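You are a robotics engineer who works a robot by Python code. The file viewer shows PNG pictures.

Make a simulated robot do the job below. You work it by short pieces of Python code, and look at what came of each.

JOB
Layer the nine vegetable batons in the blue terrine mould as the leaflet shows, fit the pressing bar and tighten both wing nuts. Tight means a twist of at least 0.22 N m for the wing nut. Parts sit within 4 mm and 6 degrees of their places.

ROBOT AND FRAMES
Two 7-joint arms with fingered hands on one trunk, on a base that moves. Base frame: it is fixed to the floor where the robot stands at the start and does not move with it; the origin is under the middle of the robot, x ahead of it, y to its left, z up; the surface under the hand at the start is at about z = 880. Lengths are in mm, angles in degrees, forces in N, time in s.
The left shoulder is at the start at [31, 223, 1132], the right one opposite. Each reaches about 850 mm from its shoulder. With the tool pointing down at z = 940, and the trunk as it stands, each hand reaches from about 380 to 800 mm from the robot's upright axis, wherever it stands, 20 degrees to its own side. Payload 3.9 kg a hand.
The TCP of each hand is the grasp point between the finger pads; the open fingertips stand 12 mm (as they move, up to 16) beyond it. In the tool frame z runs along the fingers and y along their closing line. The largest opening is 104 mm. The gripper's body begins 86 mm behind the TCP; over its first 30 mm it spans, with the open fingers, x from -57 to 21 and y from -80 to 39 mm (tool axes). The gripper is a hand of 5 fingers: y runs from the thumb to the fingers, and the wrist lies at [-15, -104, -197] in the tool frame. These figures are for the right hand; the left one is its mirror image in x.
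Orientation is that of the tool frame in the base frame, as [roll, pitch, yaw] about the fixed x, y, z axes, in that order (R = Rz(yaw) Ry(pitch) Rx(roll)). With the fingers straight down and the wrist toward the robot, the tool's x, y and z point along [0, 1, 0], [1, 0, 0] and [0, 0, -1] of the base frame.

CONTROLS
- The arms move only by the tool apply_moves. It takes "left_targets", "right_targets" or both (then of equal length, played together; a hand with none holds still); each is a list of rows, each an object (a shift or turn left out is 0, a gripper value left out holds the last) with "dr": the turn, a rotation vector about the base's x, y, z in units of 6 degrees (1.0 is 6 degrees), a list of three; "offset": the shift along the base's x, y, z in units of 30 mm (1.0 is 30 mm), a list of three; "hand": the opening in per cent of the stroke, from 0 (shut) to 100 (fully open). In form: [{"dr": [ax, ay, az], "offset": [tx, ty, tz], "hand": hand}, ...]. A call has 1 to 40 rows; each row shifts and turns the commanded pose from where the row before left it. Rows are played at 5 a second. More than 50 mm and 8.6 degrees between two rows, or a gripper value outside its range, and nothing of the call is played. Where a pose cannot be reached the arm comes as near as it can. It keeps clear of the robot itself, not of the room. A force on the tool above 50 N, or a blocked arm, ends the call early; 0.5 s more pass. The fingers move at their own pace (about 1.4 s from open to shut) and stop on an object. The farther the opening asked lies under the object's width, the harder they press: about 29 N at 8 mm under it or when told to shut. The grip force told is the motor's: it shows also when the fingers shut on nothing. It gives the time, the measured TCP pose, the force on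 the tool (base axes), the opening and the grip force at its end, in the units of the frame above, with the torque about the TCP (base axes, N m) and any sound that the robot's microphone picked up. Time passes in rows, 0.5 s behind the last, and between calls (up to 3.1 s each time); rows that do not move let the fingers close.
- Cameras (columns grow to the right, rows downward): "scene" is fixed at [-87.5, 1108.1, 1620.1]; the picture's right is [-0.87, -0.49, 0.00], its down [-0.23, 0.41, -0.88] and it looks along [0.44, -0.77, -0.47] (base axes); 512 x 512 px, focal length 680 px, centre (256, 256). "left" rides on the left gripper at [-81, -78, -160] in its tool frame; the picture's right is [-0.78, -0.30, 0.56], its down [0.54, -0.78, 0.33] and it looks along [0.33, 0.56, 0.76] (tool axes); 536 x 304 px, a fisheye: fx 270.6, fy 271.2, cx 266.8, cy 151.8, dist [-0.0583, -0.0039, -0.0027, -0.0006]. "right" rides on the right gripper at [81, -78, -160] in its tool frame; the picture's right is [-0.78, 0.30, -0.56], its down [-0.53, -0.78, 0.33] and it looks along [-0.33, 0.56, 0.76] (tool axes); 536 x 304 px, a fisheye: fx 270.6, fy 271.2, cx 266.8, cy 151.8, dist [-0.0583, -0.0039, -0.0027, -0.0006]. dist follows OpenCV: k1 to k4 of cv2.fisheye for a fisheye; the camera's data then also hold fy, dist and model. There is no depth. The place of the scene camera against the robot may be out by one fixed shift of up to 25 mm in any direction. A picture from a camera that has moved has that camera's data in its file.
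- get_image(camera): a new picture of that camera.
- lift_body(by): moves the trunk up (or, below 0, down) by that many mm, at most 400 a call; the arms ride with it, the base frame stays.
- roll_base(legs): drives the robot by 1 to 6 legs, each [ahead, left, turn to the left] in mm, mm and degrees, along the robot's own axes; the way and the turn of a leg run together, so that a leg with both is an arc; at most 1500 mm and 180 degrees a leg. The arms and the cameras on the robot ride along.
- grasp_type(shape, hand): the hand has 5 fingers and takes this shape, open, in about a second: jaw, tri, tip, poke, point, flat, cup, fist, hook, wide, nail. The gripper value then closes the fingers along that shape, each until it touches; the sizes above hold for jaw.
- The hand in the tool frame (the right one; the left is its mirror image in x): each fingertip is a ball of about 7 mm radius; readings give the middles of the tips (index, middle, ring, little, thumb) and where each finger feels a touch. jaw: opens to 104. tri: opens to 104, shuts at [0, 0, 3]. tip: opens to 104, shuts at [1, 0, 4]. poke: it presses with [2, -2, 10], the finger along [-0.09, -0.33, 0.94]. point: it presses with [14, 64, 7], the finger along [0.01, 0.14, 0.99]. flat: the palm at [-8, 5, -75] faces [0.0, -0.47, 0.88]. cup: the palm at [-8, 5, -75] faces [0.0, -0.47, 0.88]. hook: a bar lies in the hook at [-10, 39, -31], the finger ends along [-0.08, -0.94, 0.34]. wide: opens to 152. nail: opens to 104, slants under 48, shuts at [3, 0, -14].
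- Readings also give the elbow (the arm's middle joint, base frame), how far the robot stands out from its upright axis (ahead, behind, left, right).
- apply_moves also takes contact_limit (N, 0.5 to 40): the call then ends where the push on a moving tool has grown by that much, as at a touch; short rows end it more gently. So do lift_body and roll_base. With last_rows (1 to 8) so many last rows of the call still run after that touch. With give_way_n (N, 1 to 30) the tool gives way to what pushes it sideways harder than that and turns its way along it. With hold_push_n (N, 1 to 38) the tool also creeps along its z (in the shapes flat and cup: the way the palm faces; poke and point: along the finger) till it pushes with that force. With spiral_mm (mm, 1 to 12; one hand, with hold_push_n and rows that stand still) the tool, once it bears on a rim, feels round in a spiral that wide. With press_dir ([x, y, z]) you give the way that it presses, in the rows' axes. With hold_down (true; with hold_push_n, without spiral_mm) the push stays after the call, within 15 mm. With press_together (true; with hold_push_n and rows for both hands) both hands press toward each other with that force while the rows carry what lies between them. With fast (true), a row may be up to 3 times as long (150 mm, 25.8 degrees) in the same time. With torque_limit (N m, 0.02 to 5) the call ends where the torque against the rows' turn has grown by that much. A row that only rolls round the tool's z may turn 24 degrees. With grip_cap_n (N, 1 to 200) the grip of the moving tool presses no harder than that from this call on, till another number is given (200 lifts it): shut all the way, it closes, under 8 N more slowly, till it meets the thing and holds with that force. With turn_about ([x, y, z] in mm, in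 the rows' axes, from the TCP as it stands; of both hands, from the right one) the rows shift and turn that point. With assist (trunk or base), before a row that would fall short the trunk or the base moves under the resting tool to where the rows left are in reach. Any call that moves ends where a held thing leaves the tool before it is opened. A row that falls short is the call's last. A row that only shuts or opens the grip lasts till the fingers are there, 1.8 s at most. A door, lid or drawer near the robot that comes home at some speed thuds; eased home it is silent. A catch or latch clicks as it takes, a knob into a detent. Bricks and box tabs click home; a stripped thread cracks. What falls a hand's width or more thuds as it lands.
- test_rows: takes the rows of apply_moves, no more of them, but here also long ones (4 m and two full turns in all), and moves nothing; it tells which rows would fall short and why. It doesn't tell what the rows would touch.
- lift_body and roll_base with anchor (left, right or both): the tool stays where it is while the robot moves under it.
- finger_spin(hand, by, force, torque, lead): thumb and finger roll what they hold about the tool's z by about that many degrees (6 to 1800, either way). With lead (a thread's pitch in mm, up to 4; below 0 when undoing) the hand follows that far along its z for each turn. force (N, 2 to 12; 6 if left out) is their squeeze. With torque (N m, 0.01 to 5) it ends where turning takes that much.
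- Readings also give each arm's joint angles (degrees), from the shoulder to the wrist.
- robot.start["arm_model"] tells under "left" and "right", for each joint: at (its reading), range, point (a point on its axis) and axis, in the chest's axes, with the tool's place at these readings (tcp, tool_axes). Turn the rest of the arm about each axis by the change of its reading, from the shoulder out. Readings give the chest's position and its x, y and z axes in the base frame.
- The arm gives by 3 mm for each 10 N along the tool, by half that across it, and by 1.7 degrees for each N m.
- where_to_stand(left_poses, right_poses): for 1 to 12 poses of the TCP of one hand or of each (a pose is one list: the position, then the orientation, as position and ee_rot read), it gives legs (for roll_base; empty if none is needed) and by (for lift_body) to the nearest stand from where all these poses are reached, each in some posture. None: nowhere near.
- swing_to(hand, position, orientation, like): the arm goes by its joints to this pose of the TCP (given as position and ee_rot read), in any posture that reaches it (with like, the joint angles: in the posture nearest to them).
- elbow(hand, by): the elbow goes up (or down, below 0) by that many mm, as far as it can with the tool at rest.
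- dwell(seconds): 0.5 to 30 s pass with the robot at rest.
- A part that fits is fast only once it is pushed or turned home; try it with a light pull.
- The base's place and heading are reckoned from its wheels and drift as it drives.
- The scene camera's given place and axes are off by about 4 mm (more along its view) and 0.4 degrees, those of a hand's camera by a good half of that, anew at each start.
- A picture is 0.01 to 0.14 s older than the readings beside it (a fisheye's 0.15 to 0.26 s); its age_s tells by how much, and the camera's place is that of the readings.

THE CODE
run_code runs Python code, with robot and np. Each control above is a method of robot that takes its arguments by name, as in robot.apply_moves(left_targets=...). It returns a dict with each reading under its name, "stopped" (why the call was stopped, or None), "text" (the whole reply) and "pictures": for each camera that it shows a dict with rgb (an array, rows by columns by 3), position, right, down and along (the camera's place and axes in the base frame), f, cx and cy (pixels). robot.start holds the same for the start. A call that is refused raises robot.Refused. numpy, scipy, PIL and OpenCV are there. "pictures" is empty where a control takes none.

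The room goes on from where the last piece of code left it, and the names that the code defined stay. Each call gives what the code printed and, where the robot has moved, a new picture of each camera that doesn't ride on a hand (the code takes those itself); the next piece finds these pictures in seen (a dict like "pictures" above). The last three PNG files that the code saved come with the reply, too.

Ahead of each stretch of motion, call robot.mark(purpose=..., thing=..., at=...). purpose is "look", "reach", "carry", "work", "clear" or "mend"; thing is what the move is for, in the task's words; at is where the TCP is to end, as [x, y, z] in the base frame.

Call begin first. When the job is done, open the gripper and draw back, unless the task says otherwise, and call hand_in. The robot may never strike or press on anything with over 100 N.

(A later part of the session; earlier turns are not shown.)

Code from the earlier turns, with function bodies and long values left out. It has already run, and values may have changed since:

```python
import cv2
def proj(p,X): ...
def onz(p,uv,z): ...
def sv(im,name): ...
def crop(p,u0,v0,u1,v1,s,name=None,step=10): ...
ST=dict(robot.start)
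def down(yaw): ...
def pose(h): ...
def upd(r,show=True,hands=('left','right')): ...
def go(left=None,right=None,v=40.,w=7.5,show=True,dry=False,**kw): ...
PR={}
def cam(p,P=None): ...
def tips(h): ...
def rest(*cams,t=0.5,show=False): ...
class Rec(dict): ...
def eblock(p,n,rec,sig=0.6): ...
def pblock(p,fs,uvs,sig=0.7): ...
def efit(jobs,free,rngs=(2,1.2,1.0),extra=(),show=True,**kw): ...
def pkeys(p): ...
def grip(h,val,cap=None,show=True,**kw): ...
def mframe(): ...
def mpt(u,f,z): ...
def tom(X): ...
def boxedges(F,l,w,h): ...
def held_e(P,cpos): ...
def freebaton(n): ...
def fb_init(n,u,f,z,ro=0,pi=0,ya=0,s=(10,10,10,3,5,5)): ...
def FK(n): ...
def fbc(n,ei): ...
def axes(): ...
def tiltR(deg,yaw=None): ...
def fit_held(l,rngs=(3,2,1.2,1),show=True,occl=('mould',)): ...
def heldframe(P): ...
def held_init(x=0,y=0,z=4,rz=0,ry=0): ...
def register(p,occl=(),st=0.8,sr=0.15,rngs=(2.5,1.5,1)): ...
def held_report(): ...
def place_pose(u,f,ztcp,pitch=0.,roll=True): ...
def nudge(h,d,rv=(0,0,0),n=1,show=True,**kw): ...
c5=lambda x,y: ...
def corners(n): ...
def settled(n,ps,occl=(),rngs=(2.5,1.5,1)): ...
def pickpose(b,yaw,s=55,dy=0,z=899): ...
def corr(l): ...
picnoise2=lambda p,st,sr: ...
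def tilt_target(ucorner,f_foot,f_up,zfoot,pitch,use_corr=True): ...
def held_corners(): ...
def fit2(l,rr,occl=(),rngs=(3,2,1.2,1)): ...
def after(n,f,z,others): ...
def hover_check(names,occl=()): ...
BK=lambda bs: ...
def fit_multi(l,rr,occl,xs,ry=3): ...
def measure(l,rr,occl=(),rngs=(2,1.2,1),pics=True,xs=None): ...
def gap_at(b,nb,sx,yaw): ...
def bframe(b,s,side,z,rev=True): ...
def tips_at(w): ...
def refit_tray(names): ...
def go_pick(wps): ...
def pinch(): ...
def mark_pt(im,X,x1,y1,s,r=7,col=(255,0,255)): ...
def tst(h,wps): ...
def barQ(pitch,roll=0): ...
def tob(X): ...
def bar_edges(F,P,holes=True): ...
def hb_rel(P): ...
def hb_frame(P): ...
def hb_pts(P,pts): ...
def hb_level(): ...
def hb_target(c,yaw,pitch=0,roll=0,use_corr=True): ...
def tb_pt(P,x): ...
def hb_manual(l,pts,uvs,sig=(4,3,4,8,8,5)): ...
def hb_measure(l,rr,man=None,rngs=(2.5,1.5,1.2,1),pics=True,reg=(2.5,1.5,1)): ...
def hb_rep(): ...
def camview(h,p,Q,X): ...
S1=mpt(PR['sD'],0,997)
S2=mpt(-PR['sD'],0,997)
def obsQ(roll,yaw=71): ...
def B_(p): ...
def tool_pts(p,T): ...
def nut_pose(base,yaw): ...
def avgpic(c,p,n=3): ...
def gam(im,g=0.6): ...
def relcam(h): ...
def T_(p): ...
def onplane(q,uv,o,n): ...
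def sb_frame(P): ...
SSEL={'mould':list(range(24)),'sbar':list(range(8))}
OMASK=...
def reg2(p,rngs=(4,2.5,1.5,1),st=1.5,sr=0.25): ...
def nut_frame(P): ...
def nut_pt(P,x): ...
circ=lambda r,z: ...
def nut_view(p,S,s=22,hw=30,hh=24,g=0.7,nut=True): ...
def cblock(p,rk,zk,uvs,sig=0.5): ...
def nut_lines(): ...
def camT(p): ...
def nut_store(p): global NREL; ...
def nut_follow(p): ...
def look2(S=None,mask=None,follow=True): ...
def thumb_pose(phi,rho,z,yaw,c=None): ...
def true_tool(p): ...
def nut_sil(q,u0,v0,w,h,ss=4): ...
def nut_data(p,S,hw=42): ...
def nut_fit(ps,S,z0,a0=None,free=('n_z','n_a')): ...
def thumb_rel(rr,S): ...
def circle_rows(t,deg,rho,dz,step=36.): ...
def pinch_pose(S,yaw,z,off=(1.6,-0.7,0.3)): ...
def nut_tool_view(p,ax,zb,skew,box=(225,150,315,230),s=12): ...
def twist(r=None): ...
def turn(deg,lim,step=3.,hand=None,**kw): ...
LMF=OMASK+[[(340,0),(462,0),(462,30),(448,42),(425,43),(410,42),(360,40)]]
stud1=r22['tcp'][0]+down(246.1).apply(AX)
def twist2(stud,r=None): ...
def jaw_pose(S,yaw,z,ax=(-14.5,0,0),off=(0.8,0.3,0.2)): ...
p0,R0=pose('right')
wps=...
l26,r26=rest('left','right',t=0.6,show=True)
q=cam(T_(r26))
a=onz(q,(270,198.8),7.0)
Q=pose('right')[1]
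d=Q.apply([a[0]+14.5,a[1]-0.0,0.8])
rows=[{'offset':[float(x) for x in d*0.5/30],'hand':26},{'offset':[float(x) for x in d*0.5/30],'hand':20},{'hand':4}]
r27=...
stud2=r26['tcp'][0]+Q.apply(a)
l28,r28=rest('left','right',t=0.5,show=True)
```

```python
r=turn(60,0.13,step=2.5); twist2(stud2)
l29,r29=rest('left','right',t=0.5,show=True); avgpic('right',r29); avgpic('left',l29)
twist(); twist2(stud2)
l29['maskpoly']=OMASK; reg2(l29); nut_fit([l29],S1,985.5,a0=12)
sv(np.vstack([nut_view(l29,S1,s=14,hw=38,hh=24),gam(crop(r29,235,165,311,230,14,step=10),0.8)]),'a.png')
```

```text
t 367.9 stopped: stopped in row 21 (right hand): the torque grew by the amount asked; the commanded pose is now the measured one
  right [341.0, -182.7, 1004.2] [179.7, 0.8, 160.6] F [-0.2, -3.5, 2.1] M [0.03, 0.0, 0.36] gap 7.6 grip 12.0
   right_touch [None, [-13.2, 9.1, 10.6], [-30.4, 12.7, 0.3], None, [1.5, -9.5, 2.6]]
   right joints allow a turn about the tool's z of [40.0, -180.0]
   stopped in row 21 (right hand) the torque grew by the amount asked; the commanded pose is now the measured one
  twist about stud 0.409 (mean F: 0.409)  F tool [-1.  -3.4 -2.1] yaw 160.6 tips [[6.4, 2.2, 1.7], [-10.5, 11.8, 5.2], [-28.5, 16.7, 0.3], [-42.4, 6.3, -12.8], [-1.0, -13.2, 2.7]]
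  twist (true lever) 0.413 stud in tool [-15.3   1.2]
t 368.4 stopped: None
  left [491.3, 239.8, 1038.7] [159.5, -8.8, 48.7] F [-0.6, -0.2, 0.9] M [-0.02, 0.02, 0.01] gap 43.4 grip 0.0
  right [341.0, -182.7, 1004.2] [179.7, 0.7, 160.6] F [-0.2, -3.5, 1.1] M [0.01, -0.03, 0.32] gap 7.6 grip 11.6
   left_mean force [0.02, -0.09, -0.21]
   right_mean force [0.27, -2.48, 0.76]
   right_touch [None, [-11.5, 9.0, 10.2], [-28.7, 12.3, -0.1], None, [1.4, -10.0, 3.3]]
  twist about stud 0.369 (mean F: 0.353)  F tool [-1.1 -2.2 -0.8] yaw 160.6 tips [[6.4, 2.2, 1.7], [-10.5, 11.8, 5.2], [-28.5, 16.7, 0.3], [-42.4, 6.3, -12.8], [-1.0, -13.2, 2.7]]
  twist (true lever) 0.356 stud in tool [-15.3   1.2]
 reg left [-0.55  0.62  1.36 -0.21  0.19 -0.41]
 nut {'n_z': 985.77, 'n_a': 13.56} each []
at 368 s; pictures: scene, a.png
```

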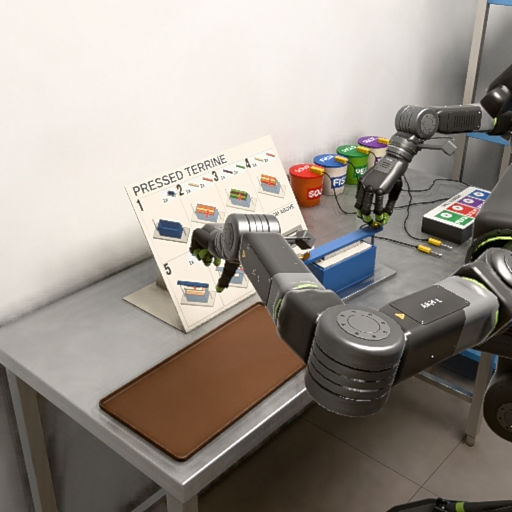

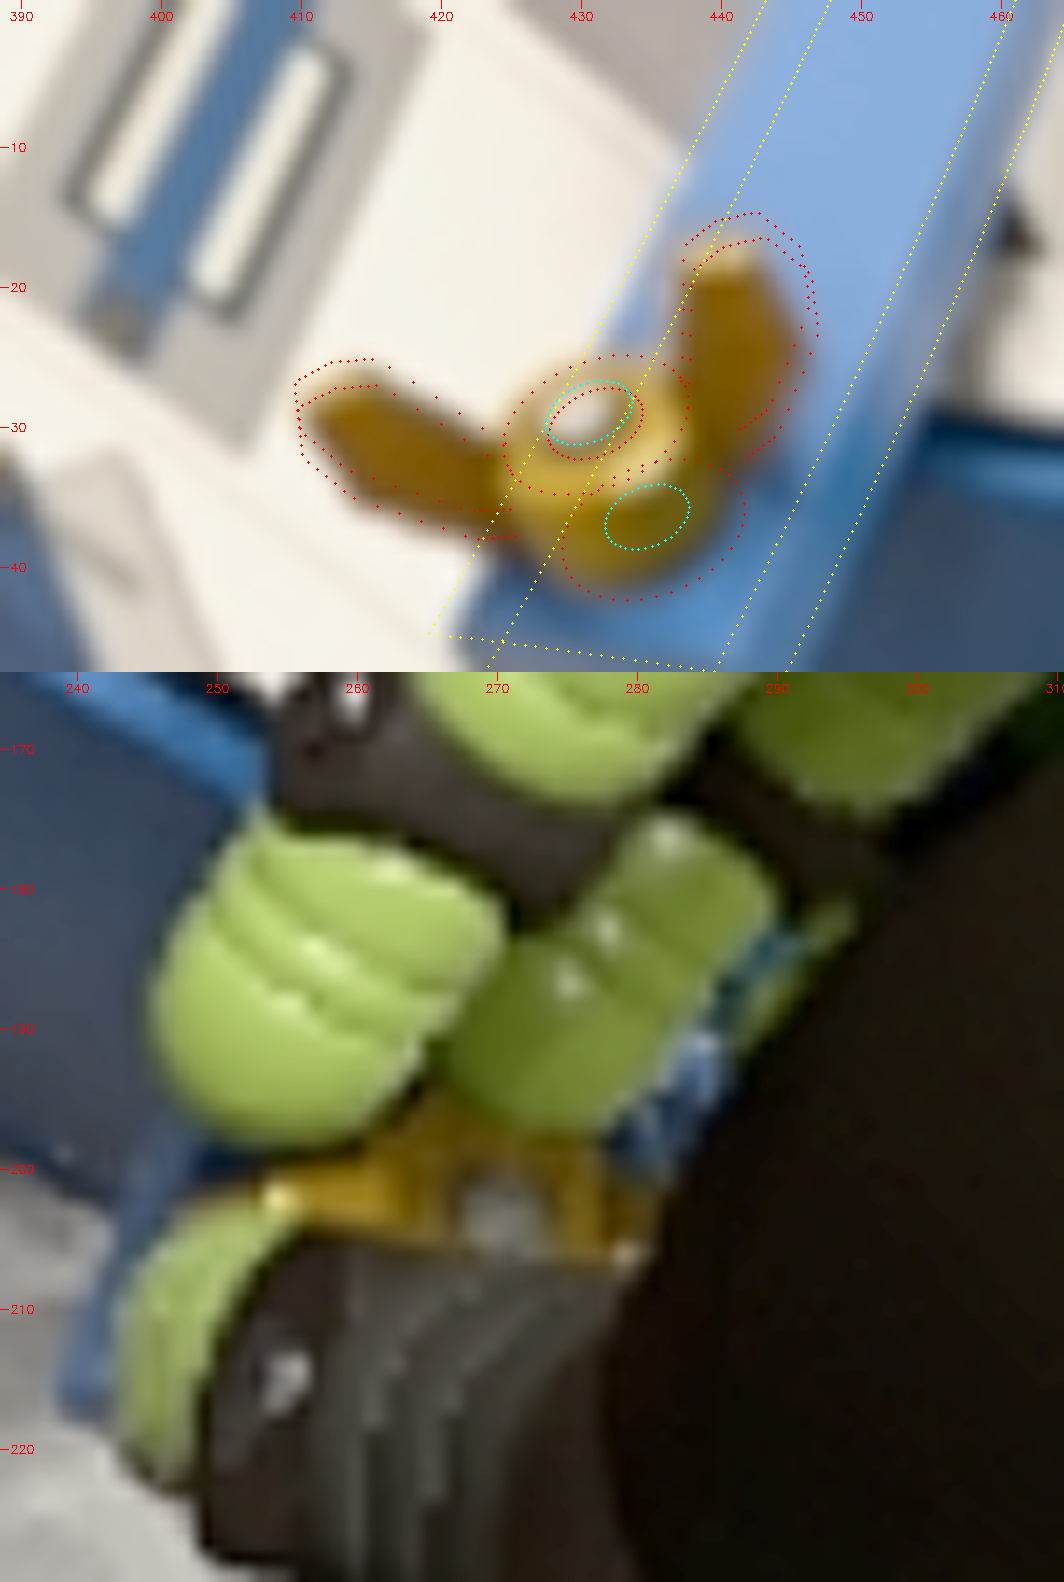

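```python
robot.mark(purpose='clear',thing='first wing nut',at=[341,-183,1027])
r=grip('right',36)
p0,R0=pose('right')
wps=[(p0+[2,4,23],down(161),36),(np.array([385,-70,1038.]),down(172),32),(*jaw_pose(stud1,182,1029,off=(0,0,0)),30),(*jaw_pose(stud1,184,1002.7,off=(0,0,0)),30)]
robot.mark(purpose='reach',thing='second wing nut',at=[float(x) for x in wps[-1][0].round(0)])
r=go(right=wps,v=34,w=8)
l30,r30=rest('left','right',t=0.6,show=True); avgpic('left',l30); avgpic('right',r30)
print(ST['right_fingertips'])
sv(nut_tool_view(r30,(-14.5,0),16.5,9,box=(235,170,311,230),s=14),'a.png')
```

```text
t 370.4 stopped: None
  right [340.2, -181.6, 1003.5] [179.9, 0.7, 160.1] F [0.3, -0.2, 0.2] M [0.0, -0.01, -0.03] gap 37.5 grip 0.0
   left_mean force [0.08, -0.06, -0.14]
   right_mean force [-0.08, -0.37, 0.47]
   right joints allow a turn about the tool's z of [40.0, -180.0]
  tips [[6.2, 26.2, 4.3], [-10.9, 25.8, 4.5], [-28.4, 26.9, 1.4], [-41.7, 28.3, -11.7], [0.8, -26.1, 2.8]]
t 373.3 stopped: None
  right [416.7, 30.1, 1001.4] [-179.8, -0.1, -176.3] F [0.9, 0.1, -0.7] M [-0.05, 0.01, 0.02] gap 30.5 grip 0.1
   right joints allow a turn about the tool's z of [200.0, -140.0]
t 373.9 stopped: None
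  left [491.9, 242.2, 1039.2] [159.6, -8.6, 48.5] F [0.7, 0.4, -1.3] M [0.02, 0.01, -0.03] gap 43.4 grip 0.0
  right [416.7, 30.0, 1001.4] [-179.8, -0.1, -176.3] F [0.5, 0.4, -0.8] M [0.01, -0.02, 0.01] gap 30.5 grip 0.1
   left_mean force [-0.07, -0.1, 0.23]
   right_mean force [0.06, 0.05, 0.16]
[[6.0, 21.3, 3.9], [-10.7, 21.6, 3.8], [-27.4, 22.0, 1.2], [-43.3, 25.3, -12.3], [-0.2, -23.3, 3.0]]
at 374 s; pictures: scene, a.png
```

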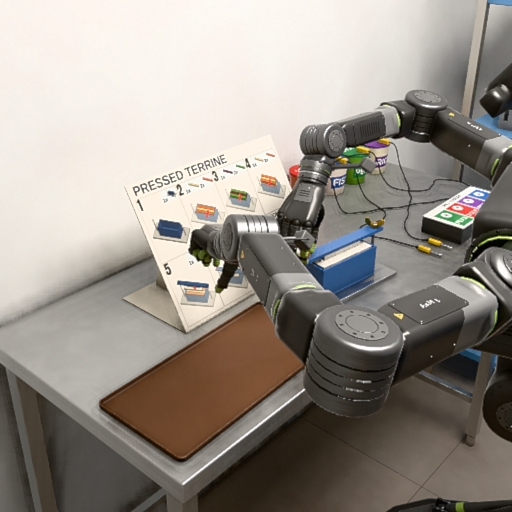

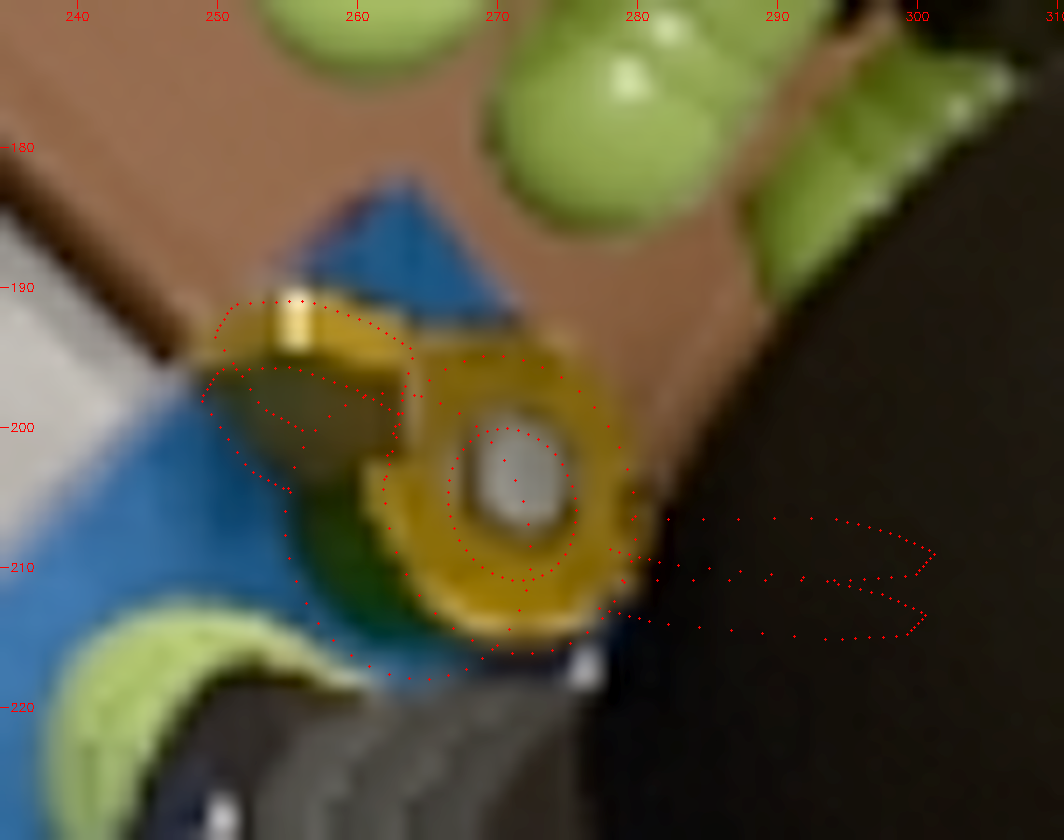

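```python
q=cam(T_(r30)); a=onz(q,(271.6,203.2),4.7); print(a.round(1))
Q=pose('right')[1]; d=Q.apply([a[0]+14.5,a[1]-0.0,-0.8]); print(d.round(1))
stud1=r30['tcp'][0]+Q.apply(a); print(stud1.round(1))
robot.mark(purpose='work',thing='second wing nut',at=[float(x) for x in (pose('right')[0]+d).round(0)])
rows=[{'offset':[float(x) for x in d/30],'hand':22},{'hand':4}]
r=upd(robot.apply_moves(right_targets=rows,grip_cap_n=28),True,hands=('right',))
upd(robot.dwell(seconds=0.5),True,hands=('right',))
twist(); t0=twist2(stud1)
lim=float(np.clip(0.29-t0,0.1,0.25)); print('limit',lim)
r=turn(35,lim,step=2.5); twist2(stud1)
l31,r31=rest('left','right',t=0.5,show=True); avgpic('right',r31); avgpic('left',l31)
twist(); twist2(stud1)
l31['maskpoly']=LMF; reg2(l31); PR['n_a']=13
sv(np.vstack([nut_view(l31,S1,s=14,hw=38,hh=24),gam(crop(r31,235,165,311,230,14,step=10),0.8)]),'a.png')
```

```text
[-13.3   1.1   4.7]
[-1.2  1.   0.8]
[429.9  31.9 996.7]
t 375.4 stopped: None
  right [415.8, 30.6, 1002.8] [-179.8, -0.2, -176.1] F [-0.7, -3.2, 1.1] M [0.04, 0.0, 0.11] gap 9.2 grip 15.6
   right_touch [[4.9, 0.1, 2.2], [-12.7, 8.7, 7.4], [-29.4, 4.6, 0.8], None, [0.8, -3.6, 2.4]]
   right joints allow a turn about the tool's z of [200.0, -140.0]
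t 375.9 stopped: None
  right [415.8, 30.6, 1002.8] [-179.8, -0.2, -176.0] F [-0.6, -3.8, 2.0] M [0.01, 0.04, 0.2] gap 7.7 grip 16.9
   left_mean force [0.05, 0.15, 0.25]
   right_mean force [-0.85, -2.81, 1.81]
   right_touch [[4.8, 0.1, 1.5], [-13.4, 9.3, 8.1], [-27.9, 5.0, 0.7], None, [1.0, -4.0, 2.2]]
  twist about stud 0.254 (mean F: 0.240)  F tool [ 1.1 -2.8 -1.8] yaw 184.0 tips [[6.5, 4.4, 2.1], [-11.3, 12.0, 3.8], [-28.4, 9.8, 0.2], [-43.3, 9.4, -11.0], [-0.4, -9.3, 2.1]]
  twist (true lever) 0.239 stud in tool [-14.2   0.4]
limit 0.1
t 378.0 stopped: stopped in row 6 (right hand): the torque grew by the amount asked; the commanded pose is now the measured one
  right [414.2, 32.4, 1003.9] [179.9, -0.3, 171.2] F [0.3, -2.6, 0.5] M [0.03, -0.02, 0.24] gap 7.4 grip 16.9
   right_touch [[2.8, -3.4, 1.2], [-11.5, 9.8, 8.4], [-29.2, 9.9, 0.9], None, [0.1, -5.0, 2.6]]
   right joints allow a turn about the tool's z of [190.0, -160.0]
   stopped in row 6 (right hand) the torque grew by the amount asked; the commanded pose is now the measured one
  twist about stud 0.277 (mean F: 0.277)  F tool [-0.7 -2.5 -0.5] yaw 171.2 tips [[5.2, 2.1, 1.3], [-10.5, 13.4, 4.1], [-28.3, 13.5, 0.4], [-43.3, 9.4, -11.0], [-2.0, -11.8, 2.1]]
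  twist (true lever) 0.281 stud in tool [-15.7   1.9]
t 378.5 stopped: None
  left [492.1, 241.8, 1039.3] [159.6, -8.6, 48.5] F [0.6, 1.3, 1.6] M [0.03, 0.02, -0.02] gap 43.4 grip 0.1
  right [414.3, 32.5, 1003.9] [179.9, -0.3, 171.2] F [0.6, -3.8, 0.1] M [0.02, 0.0, 0.27] gap 7.3 grip 12.0
   left_mean force [-0.27, 0.16, 0.02]
   right_mean force [0.59, -3.16, 0.8]
   right_touch [[2.9, -2.9, 1.8], [-12.1, 9.9, 9.0], [-29.5, 10.7, 1.0], None, [-0.6, -6.5, 2.7]]
  twist about stud 0.323 (mean F: 0.314)  F tool [-1.1 -3.  -0.8] yaw 171.2 tips [[5.4, 2.6, 0.5], [-10.5, 13.4, 4.1], [-28.3, 13.5, 0.4], [-43.3, 9.4, -11.0], [-1.3, -10.7, 2.9]]
  twist (true lever) 0.319 stud in tool [-15.6   1.8]
 reg left [-0.37  0.2   1.16  0.03  0.18 -0.39]
at 378 s; pictures: scene, a.png
```

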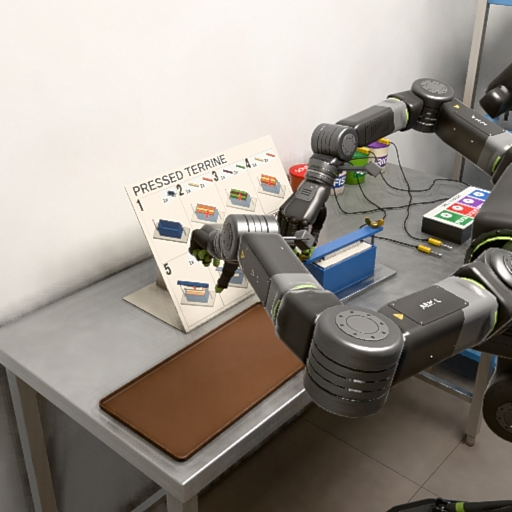

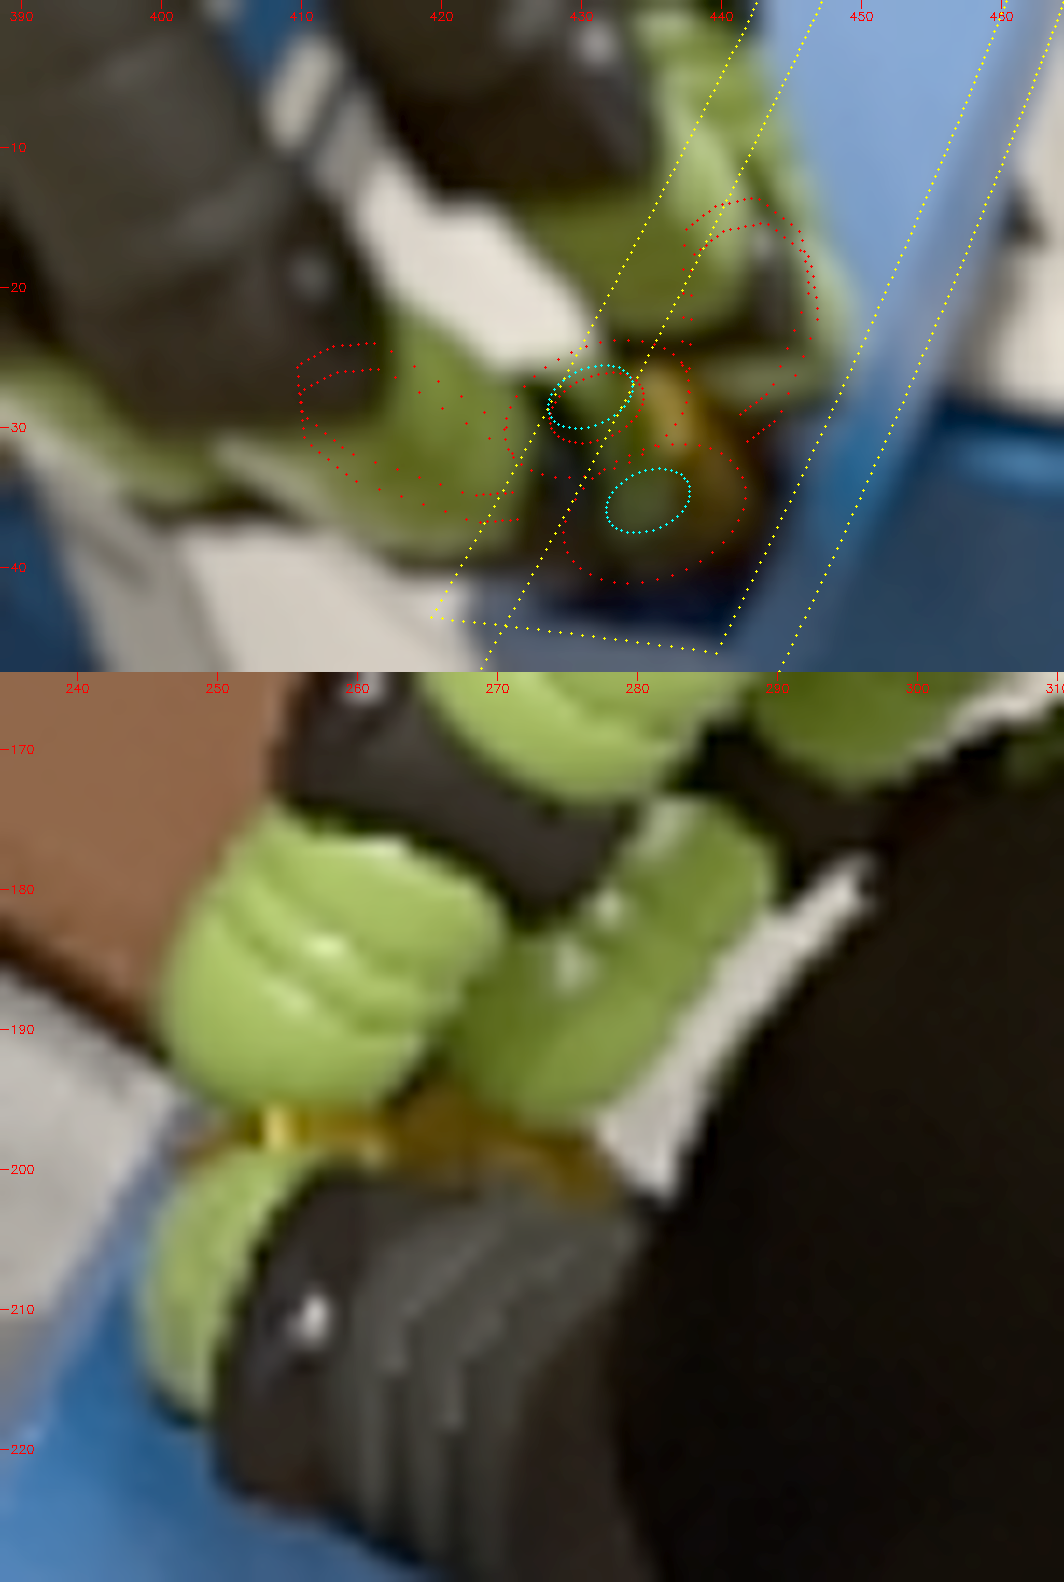

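```python
p0,R0=pose('right')
fin=(np.array([370,-175,1150.]),down(145),60)
print(tst('right',[(p0+[0,-2,25],down(171)),(np.array([400,-20,1085.]),down(163)),fin]))
robot.mark(purpose='clear',thing='second wing nut',at=[370,-175,1150])
r=grip('right',38)
p0,R0=pose('right')
r=go(right=[(p0+[0,-2,25],down(171),38),(np.array([400,-20,1085.]),down(163),50),fin],v=38,w=8)
l32,r32=rest('left','right',t=0.8,show=True); avgpic('right',r32); avgpic('left',l32)
l32['maskpoly']=OMASK; reg2(l32); nut_fit([l32],S1,985.5,a0=12)
sv(np.vstack([cv2.resize(r32['rgb'],None,fx=2,fy=2,interpolation=cv2.INTER_CUBIC),cv2.resize(l32['rgb'],None,fx=2,fy=2,interpolation=cv2.INTER_CUBIC)]),'a.png')
c=proj(cam(r32),mpt(0,0,960)); u0,v0=int(c[0]-75),int(max(c[1]-100,0))
sv(gam(crop(r32,u0,v0,u0+150,v0+200,6,step=20),0.8),'b.png')
```

```text
every row is in reach
right fingertips at the last pose, as now bent (base frame): [[367.0, -169.0, 1149.0], [387.0, -170.0, 1146.0], [401.0, -179.0, 1149.0], [410.0, -192.0, 1162.0], [365.0, -184.0, 1147.0]]
t 380.0 stopped: None
  right [414.9, 32.4, 1004.4] [-180.0, -0.3, 170.9] F [-0.2, 0.3, -0.7] M [-0.03, -0.04, -0.04] gap 39.8 grip 0.0
   left_mean force [0.05, -0.08, -0.09]
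   right_mean force [0.3, -0.91, 0.39]
   right joints allow a turn about the tool's z of [190.0, -160.0]
  tips [[6.4, 26.2, 3.9], [-10.6, 27.3, 4.2], [-27.6, 28.9, 0.0], [-42.2, 28.8, -12.2], [-1.0, -27.3, 3.1]]
t 382.8 stopped: None
  right [370.5, -174.9, 1148.0] [179.8, 0.0, 145.2] F [0.3, -0.6, 0.2] M [-0.04, -0.01, 0.01] gap 62.0 grip 0.1
   right joints allow a turn about the tool's z of [190.0, -160.0]
t 383.6 stopped: None
  left [492.1, 240.7, 1037.8] [159.5, -8.7, 48.6] F [0.0, -0.6, -0.1] M [0.02, -0.02, -0.02] gap 43.4 grip 0.1
  right [370.5, -174.8, 1147.8] [179.8, 0.0, 145.2] F [-0.4, 0.3, -0.3] M [0.03, 0.02, 0.0] gap 62.0 grip 0.1
   left_mean force [0.32, 0.55, -0.04]
   right_mean force [0.35, 0.14, -0.04]
 reg left [-0.18  0.3   1.37 -0.17  0.18 -0.42]
 nut {'n_z': 985.95, 'n_a': 14.79} each []
at 384 s; pictures: scene, a.png, b.png
```

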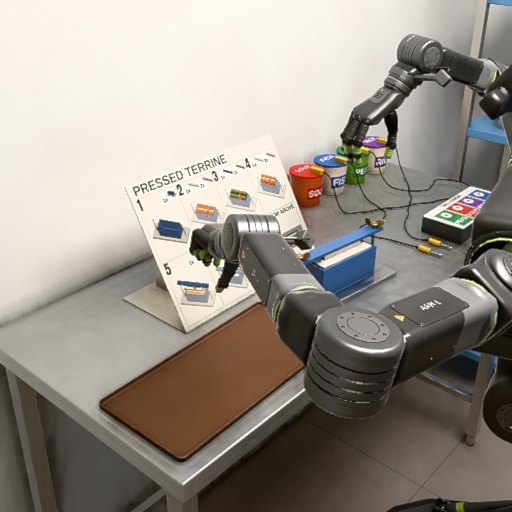

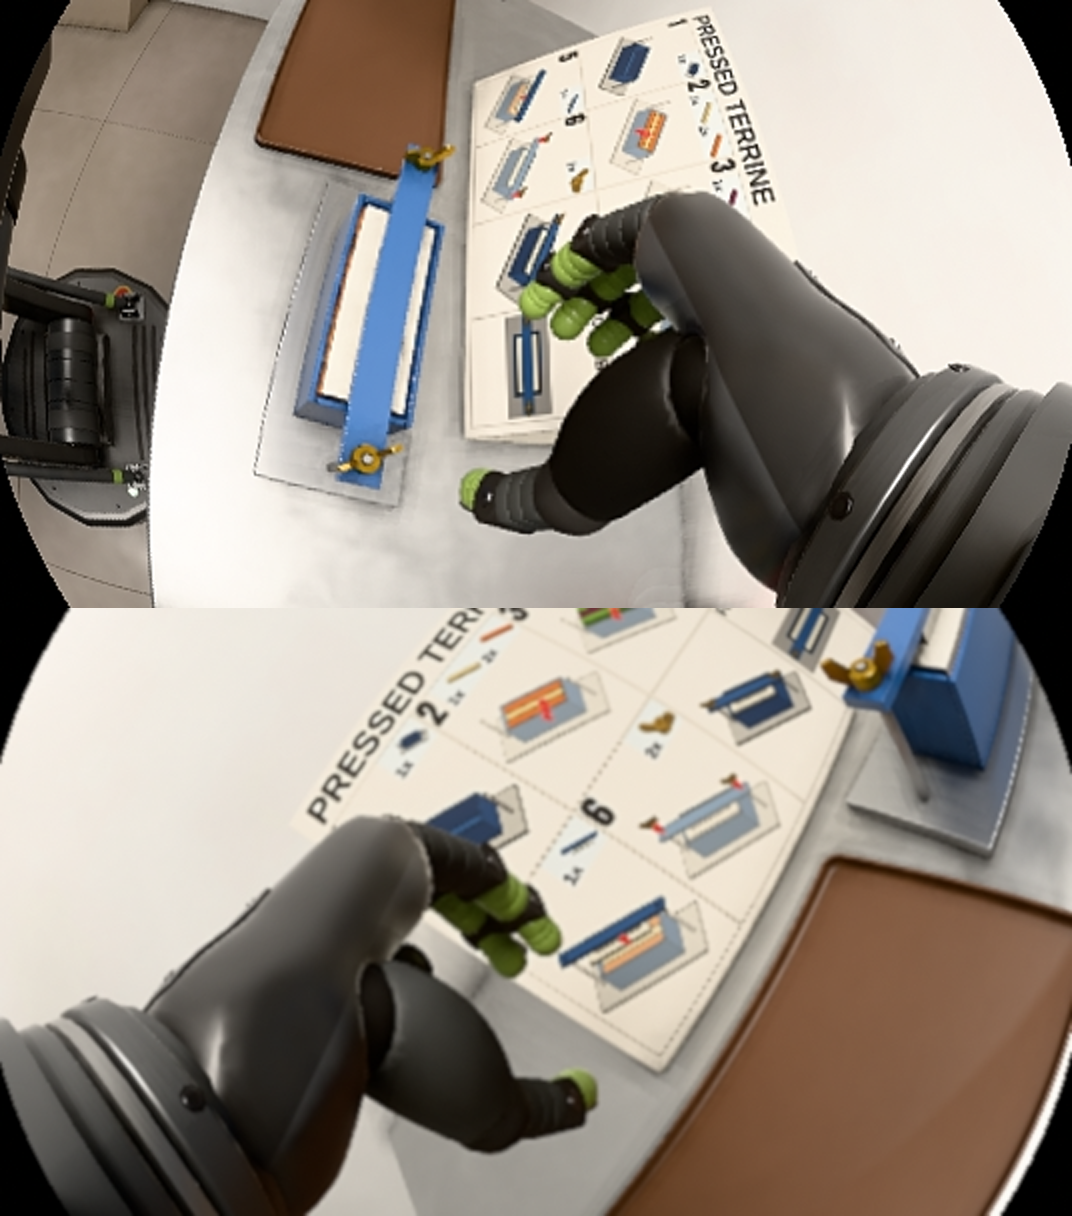

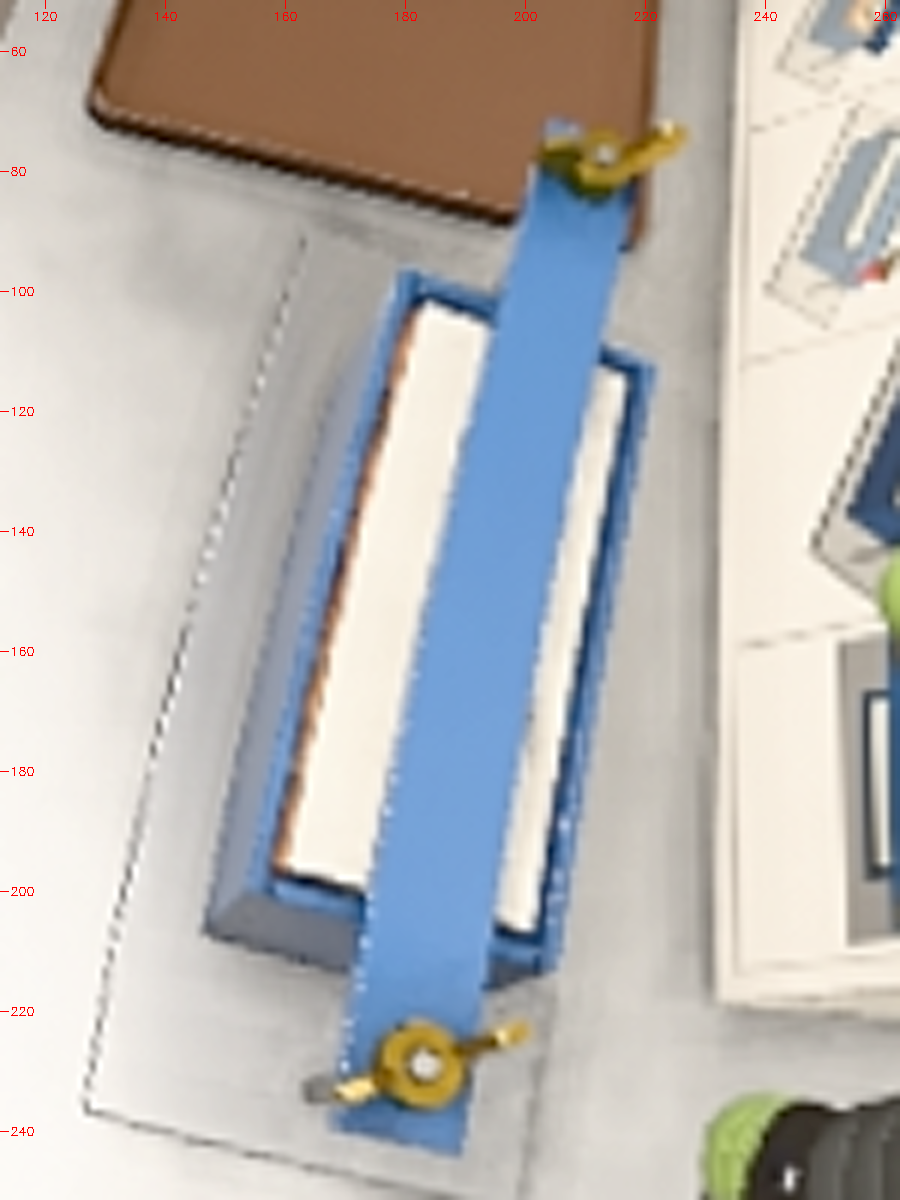

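```python
l33,r33=rest('left','right',t=5); avgpic('right',r33); avgpic('left',l33)
l33['maskpoly']=OMASK; reg2(l33)
for nm,p in (('l26',l26),('l29',l29),('l32',l32),('l33',l33)):
    print(nm,end=''); nut_fit([p],S1,985.8,a0=13,free=('n_a','n_u','n_f'))
RM2=[[(536,90),(320,90),(270,120),(255,150),(290,185),(270,225),(228,230),(228,260),(300,275),(380,304),(536,304)]]
for p in (r32,r33):
    p['maskpoly']=RM2; reg2(p)
    for S in (S1,S2): nut_fit([p],S,986.3,a0=14,free=('n_a','n_u','n_f'))
old={k:PR[k] for k in PR if k.startswith('sb_')}
efit([(r33,['mould','sbar']),(l33,['mould','sbar'])],pkeys(r33)+pkeys(l33)+list(old),rngs=(2.5,1.5,1),sel=SSEL,step=3.,show=False)
print({k:round(PR[k],2) for k in old})
s0=robot.start['pictures']['scene']['rgb']; s1=robot.get_image(camera='scene')['pictures']['scene']['rgb']
f=lambda s: cv2.resize(s[120:320,270:512],None,fx=4,fy=4,interpolation=cv2.INTER_CUBIC)
sv(np.vstack([f(s0),f(s1)]),'a.png')
sv(np.hstack([s0,s1]),'b.png')
```

```text
reg left [-0.24  0.38  1.48 -0.14  0.2  -0.43]
l26 nut {'n_a': 3.31, 'n_u': 115.44, 'n_f': 1.78} each []
l29 nut {'n_a': 5.26, 'n_u': 115.4, 'n_f': 1.83} each []
l32 nut {'n_a': 4.79, 'n_u': 115.73, 'n_f': 1.53} each []
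l33 nut {'n_a': 3.42, 'n_u': 115.82, 'n_f': 1.56} each []
 reg right [ 0.16  1.05 -1.07  0.1  -0.01  0.17]
 nut {'n_a': 12.68, 'n_u': 115.14, 'n_f': -0.24} each []
 nut {'n_a': 10.87, 'n_u': -114.62, 'n_f': 1.01} each []
 reg right [ 0.34  1.03 -1.    0.08 -0.04  0.19]
 nut {'n_a': 12.39, 'n_u': 114.94, 'n_f': -0.57} each []
 nut {'n_a': 11.47, 'n_u': -114.72, 'n_f': 0.81} each []
{'sb_u': -0.97, 'sb_f': 0.09, 'sb_z': 986.09, 'sb_ro': -0.74, 'sb_pi': -0.11, 'sb_ya': 0.08}
at 389 s; pictures: scene, a.png, b.png
```

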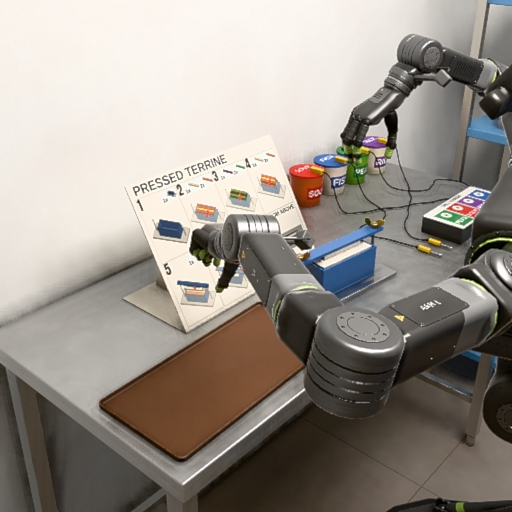

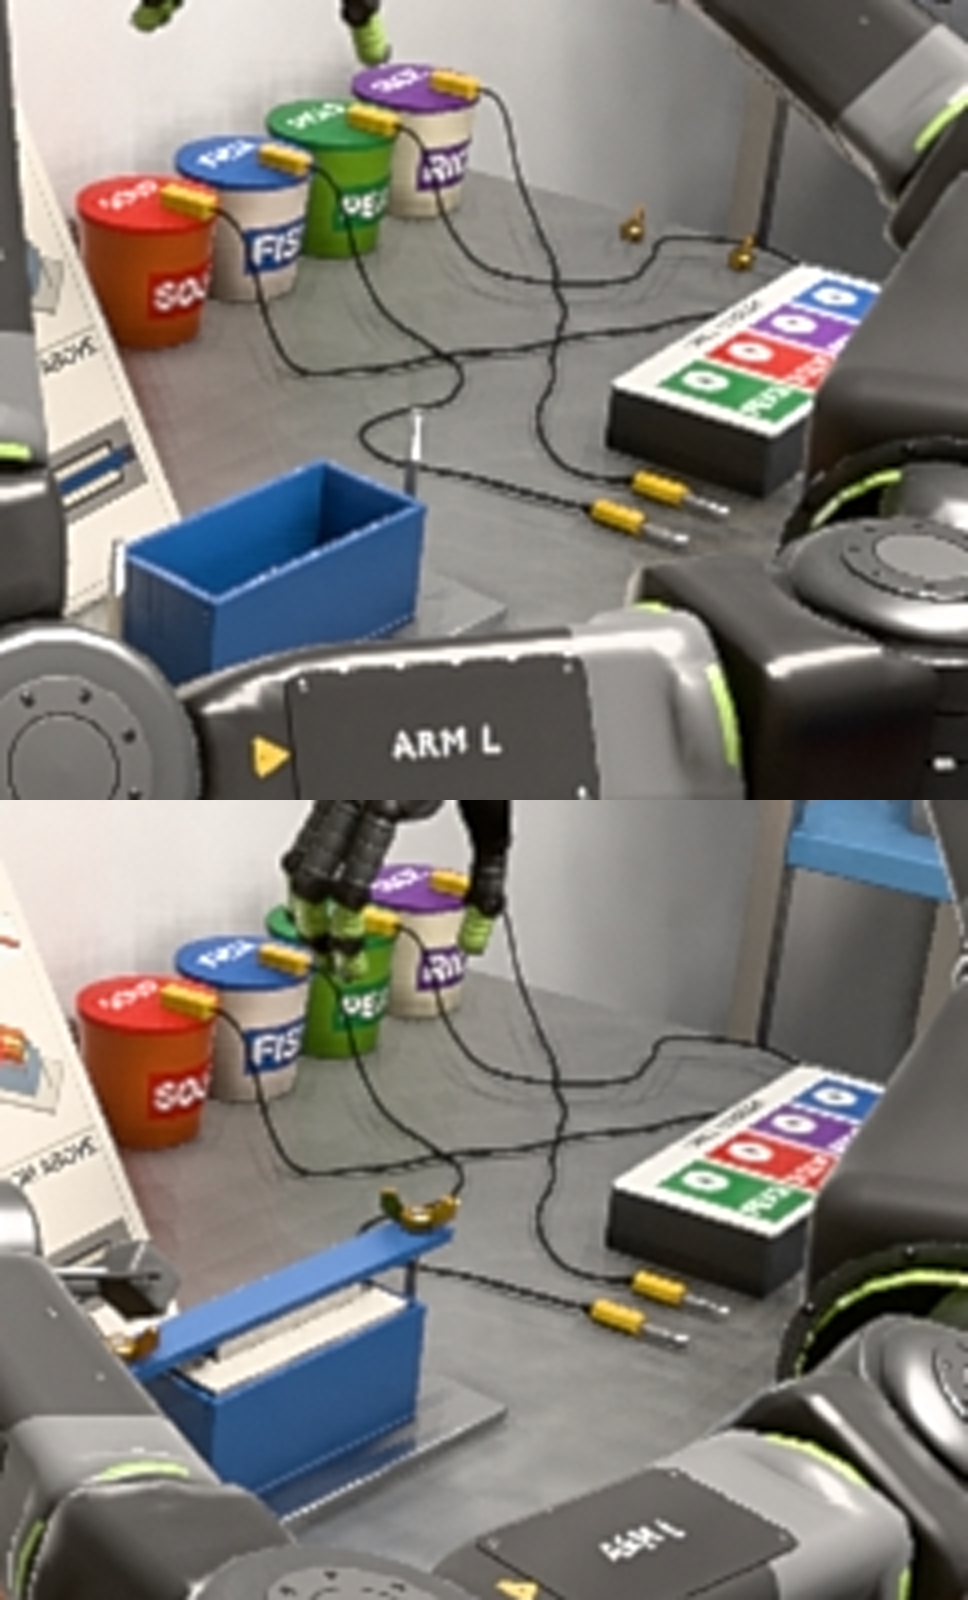

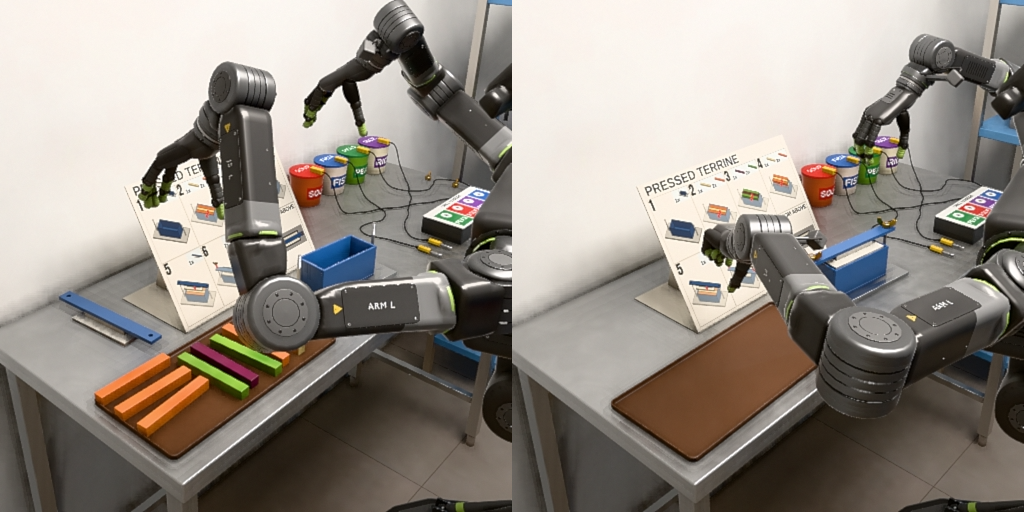

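Request:
hand_in()

```text
Handed in.
```

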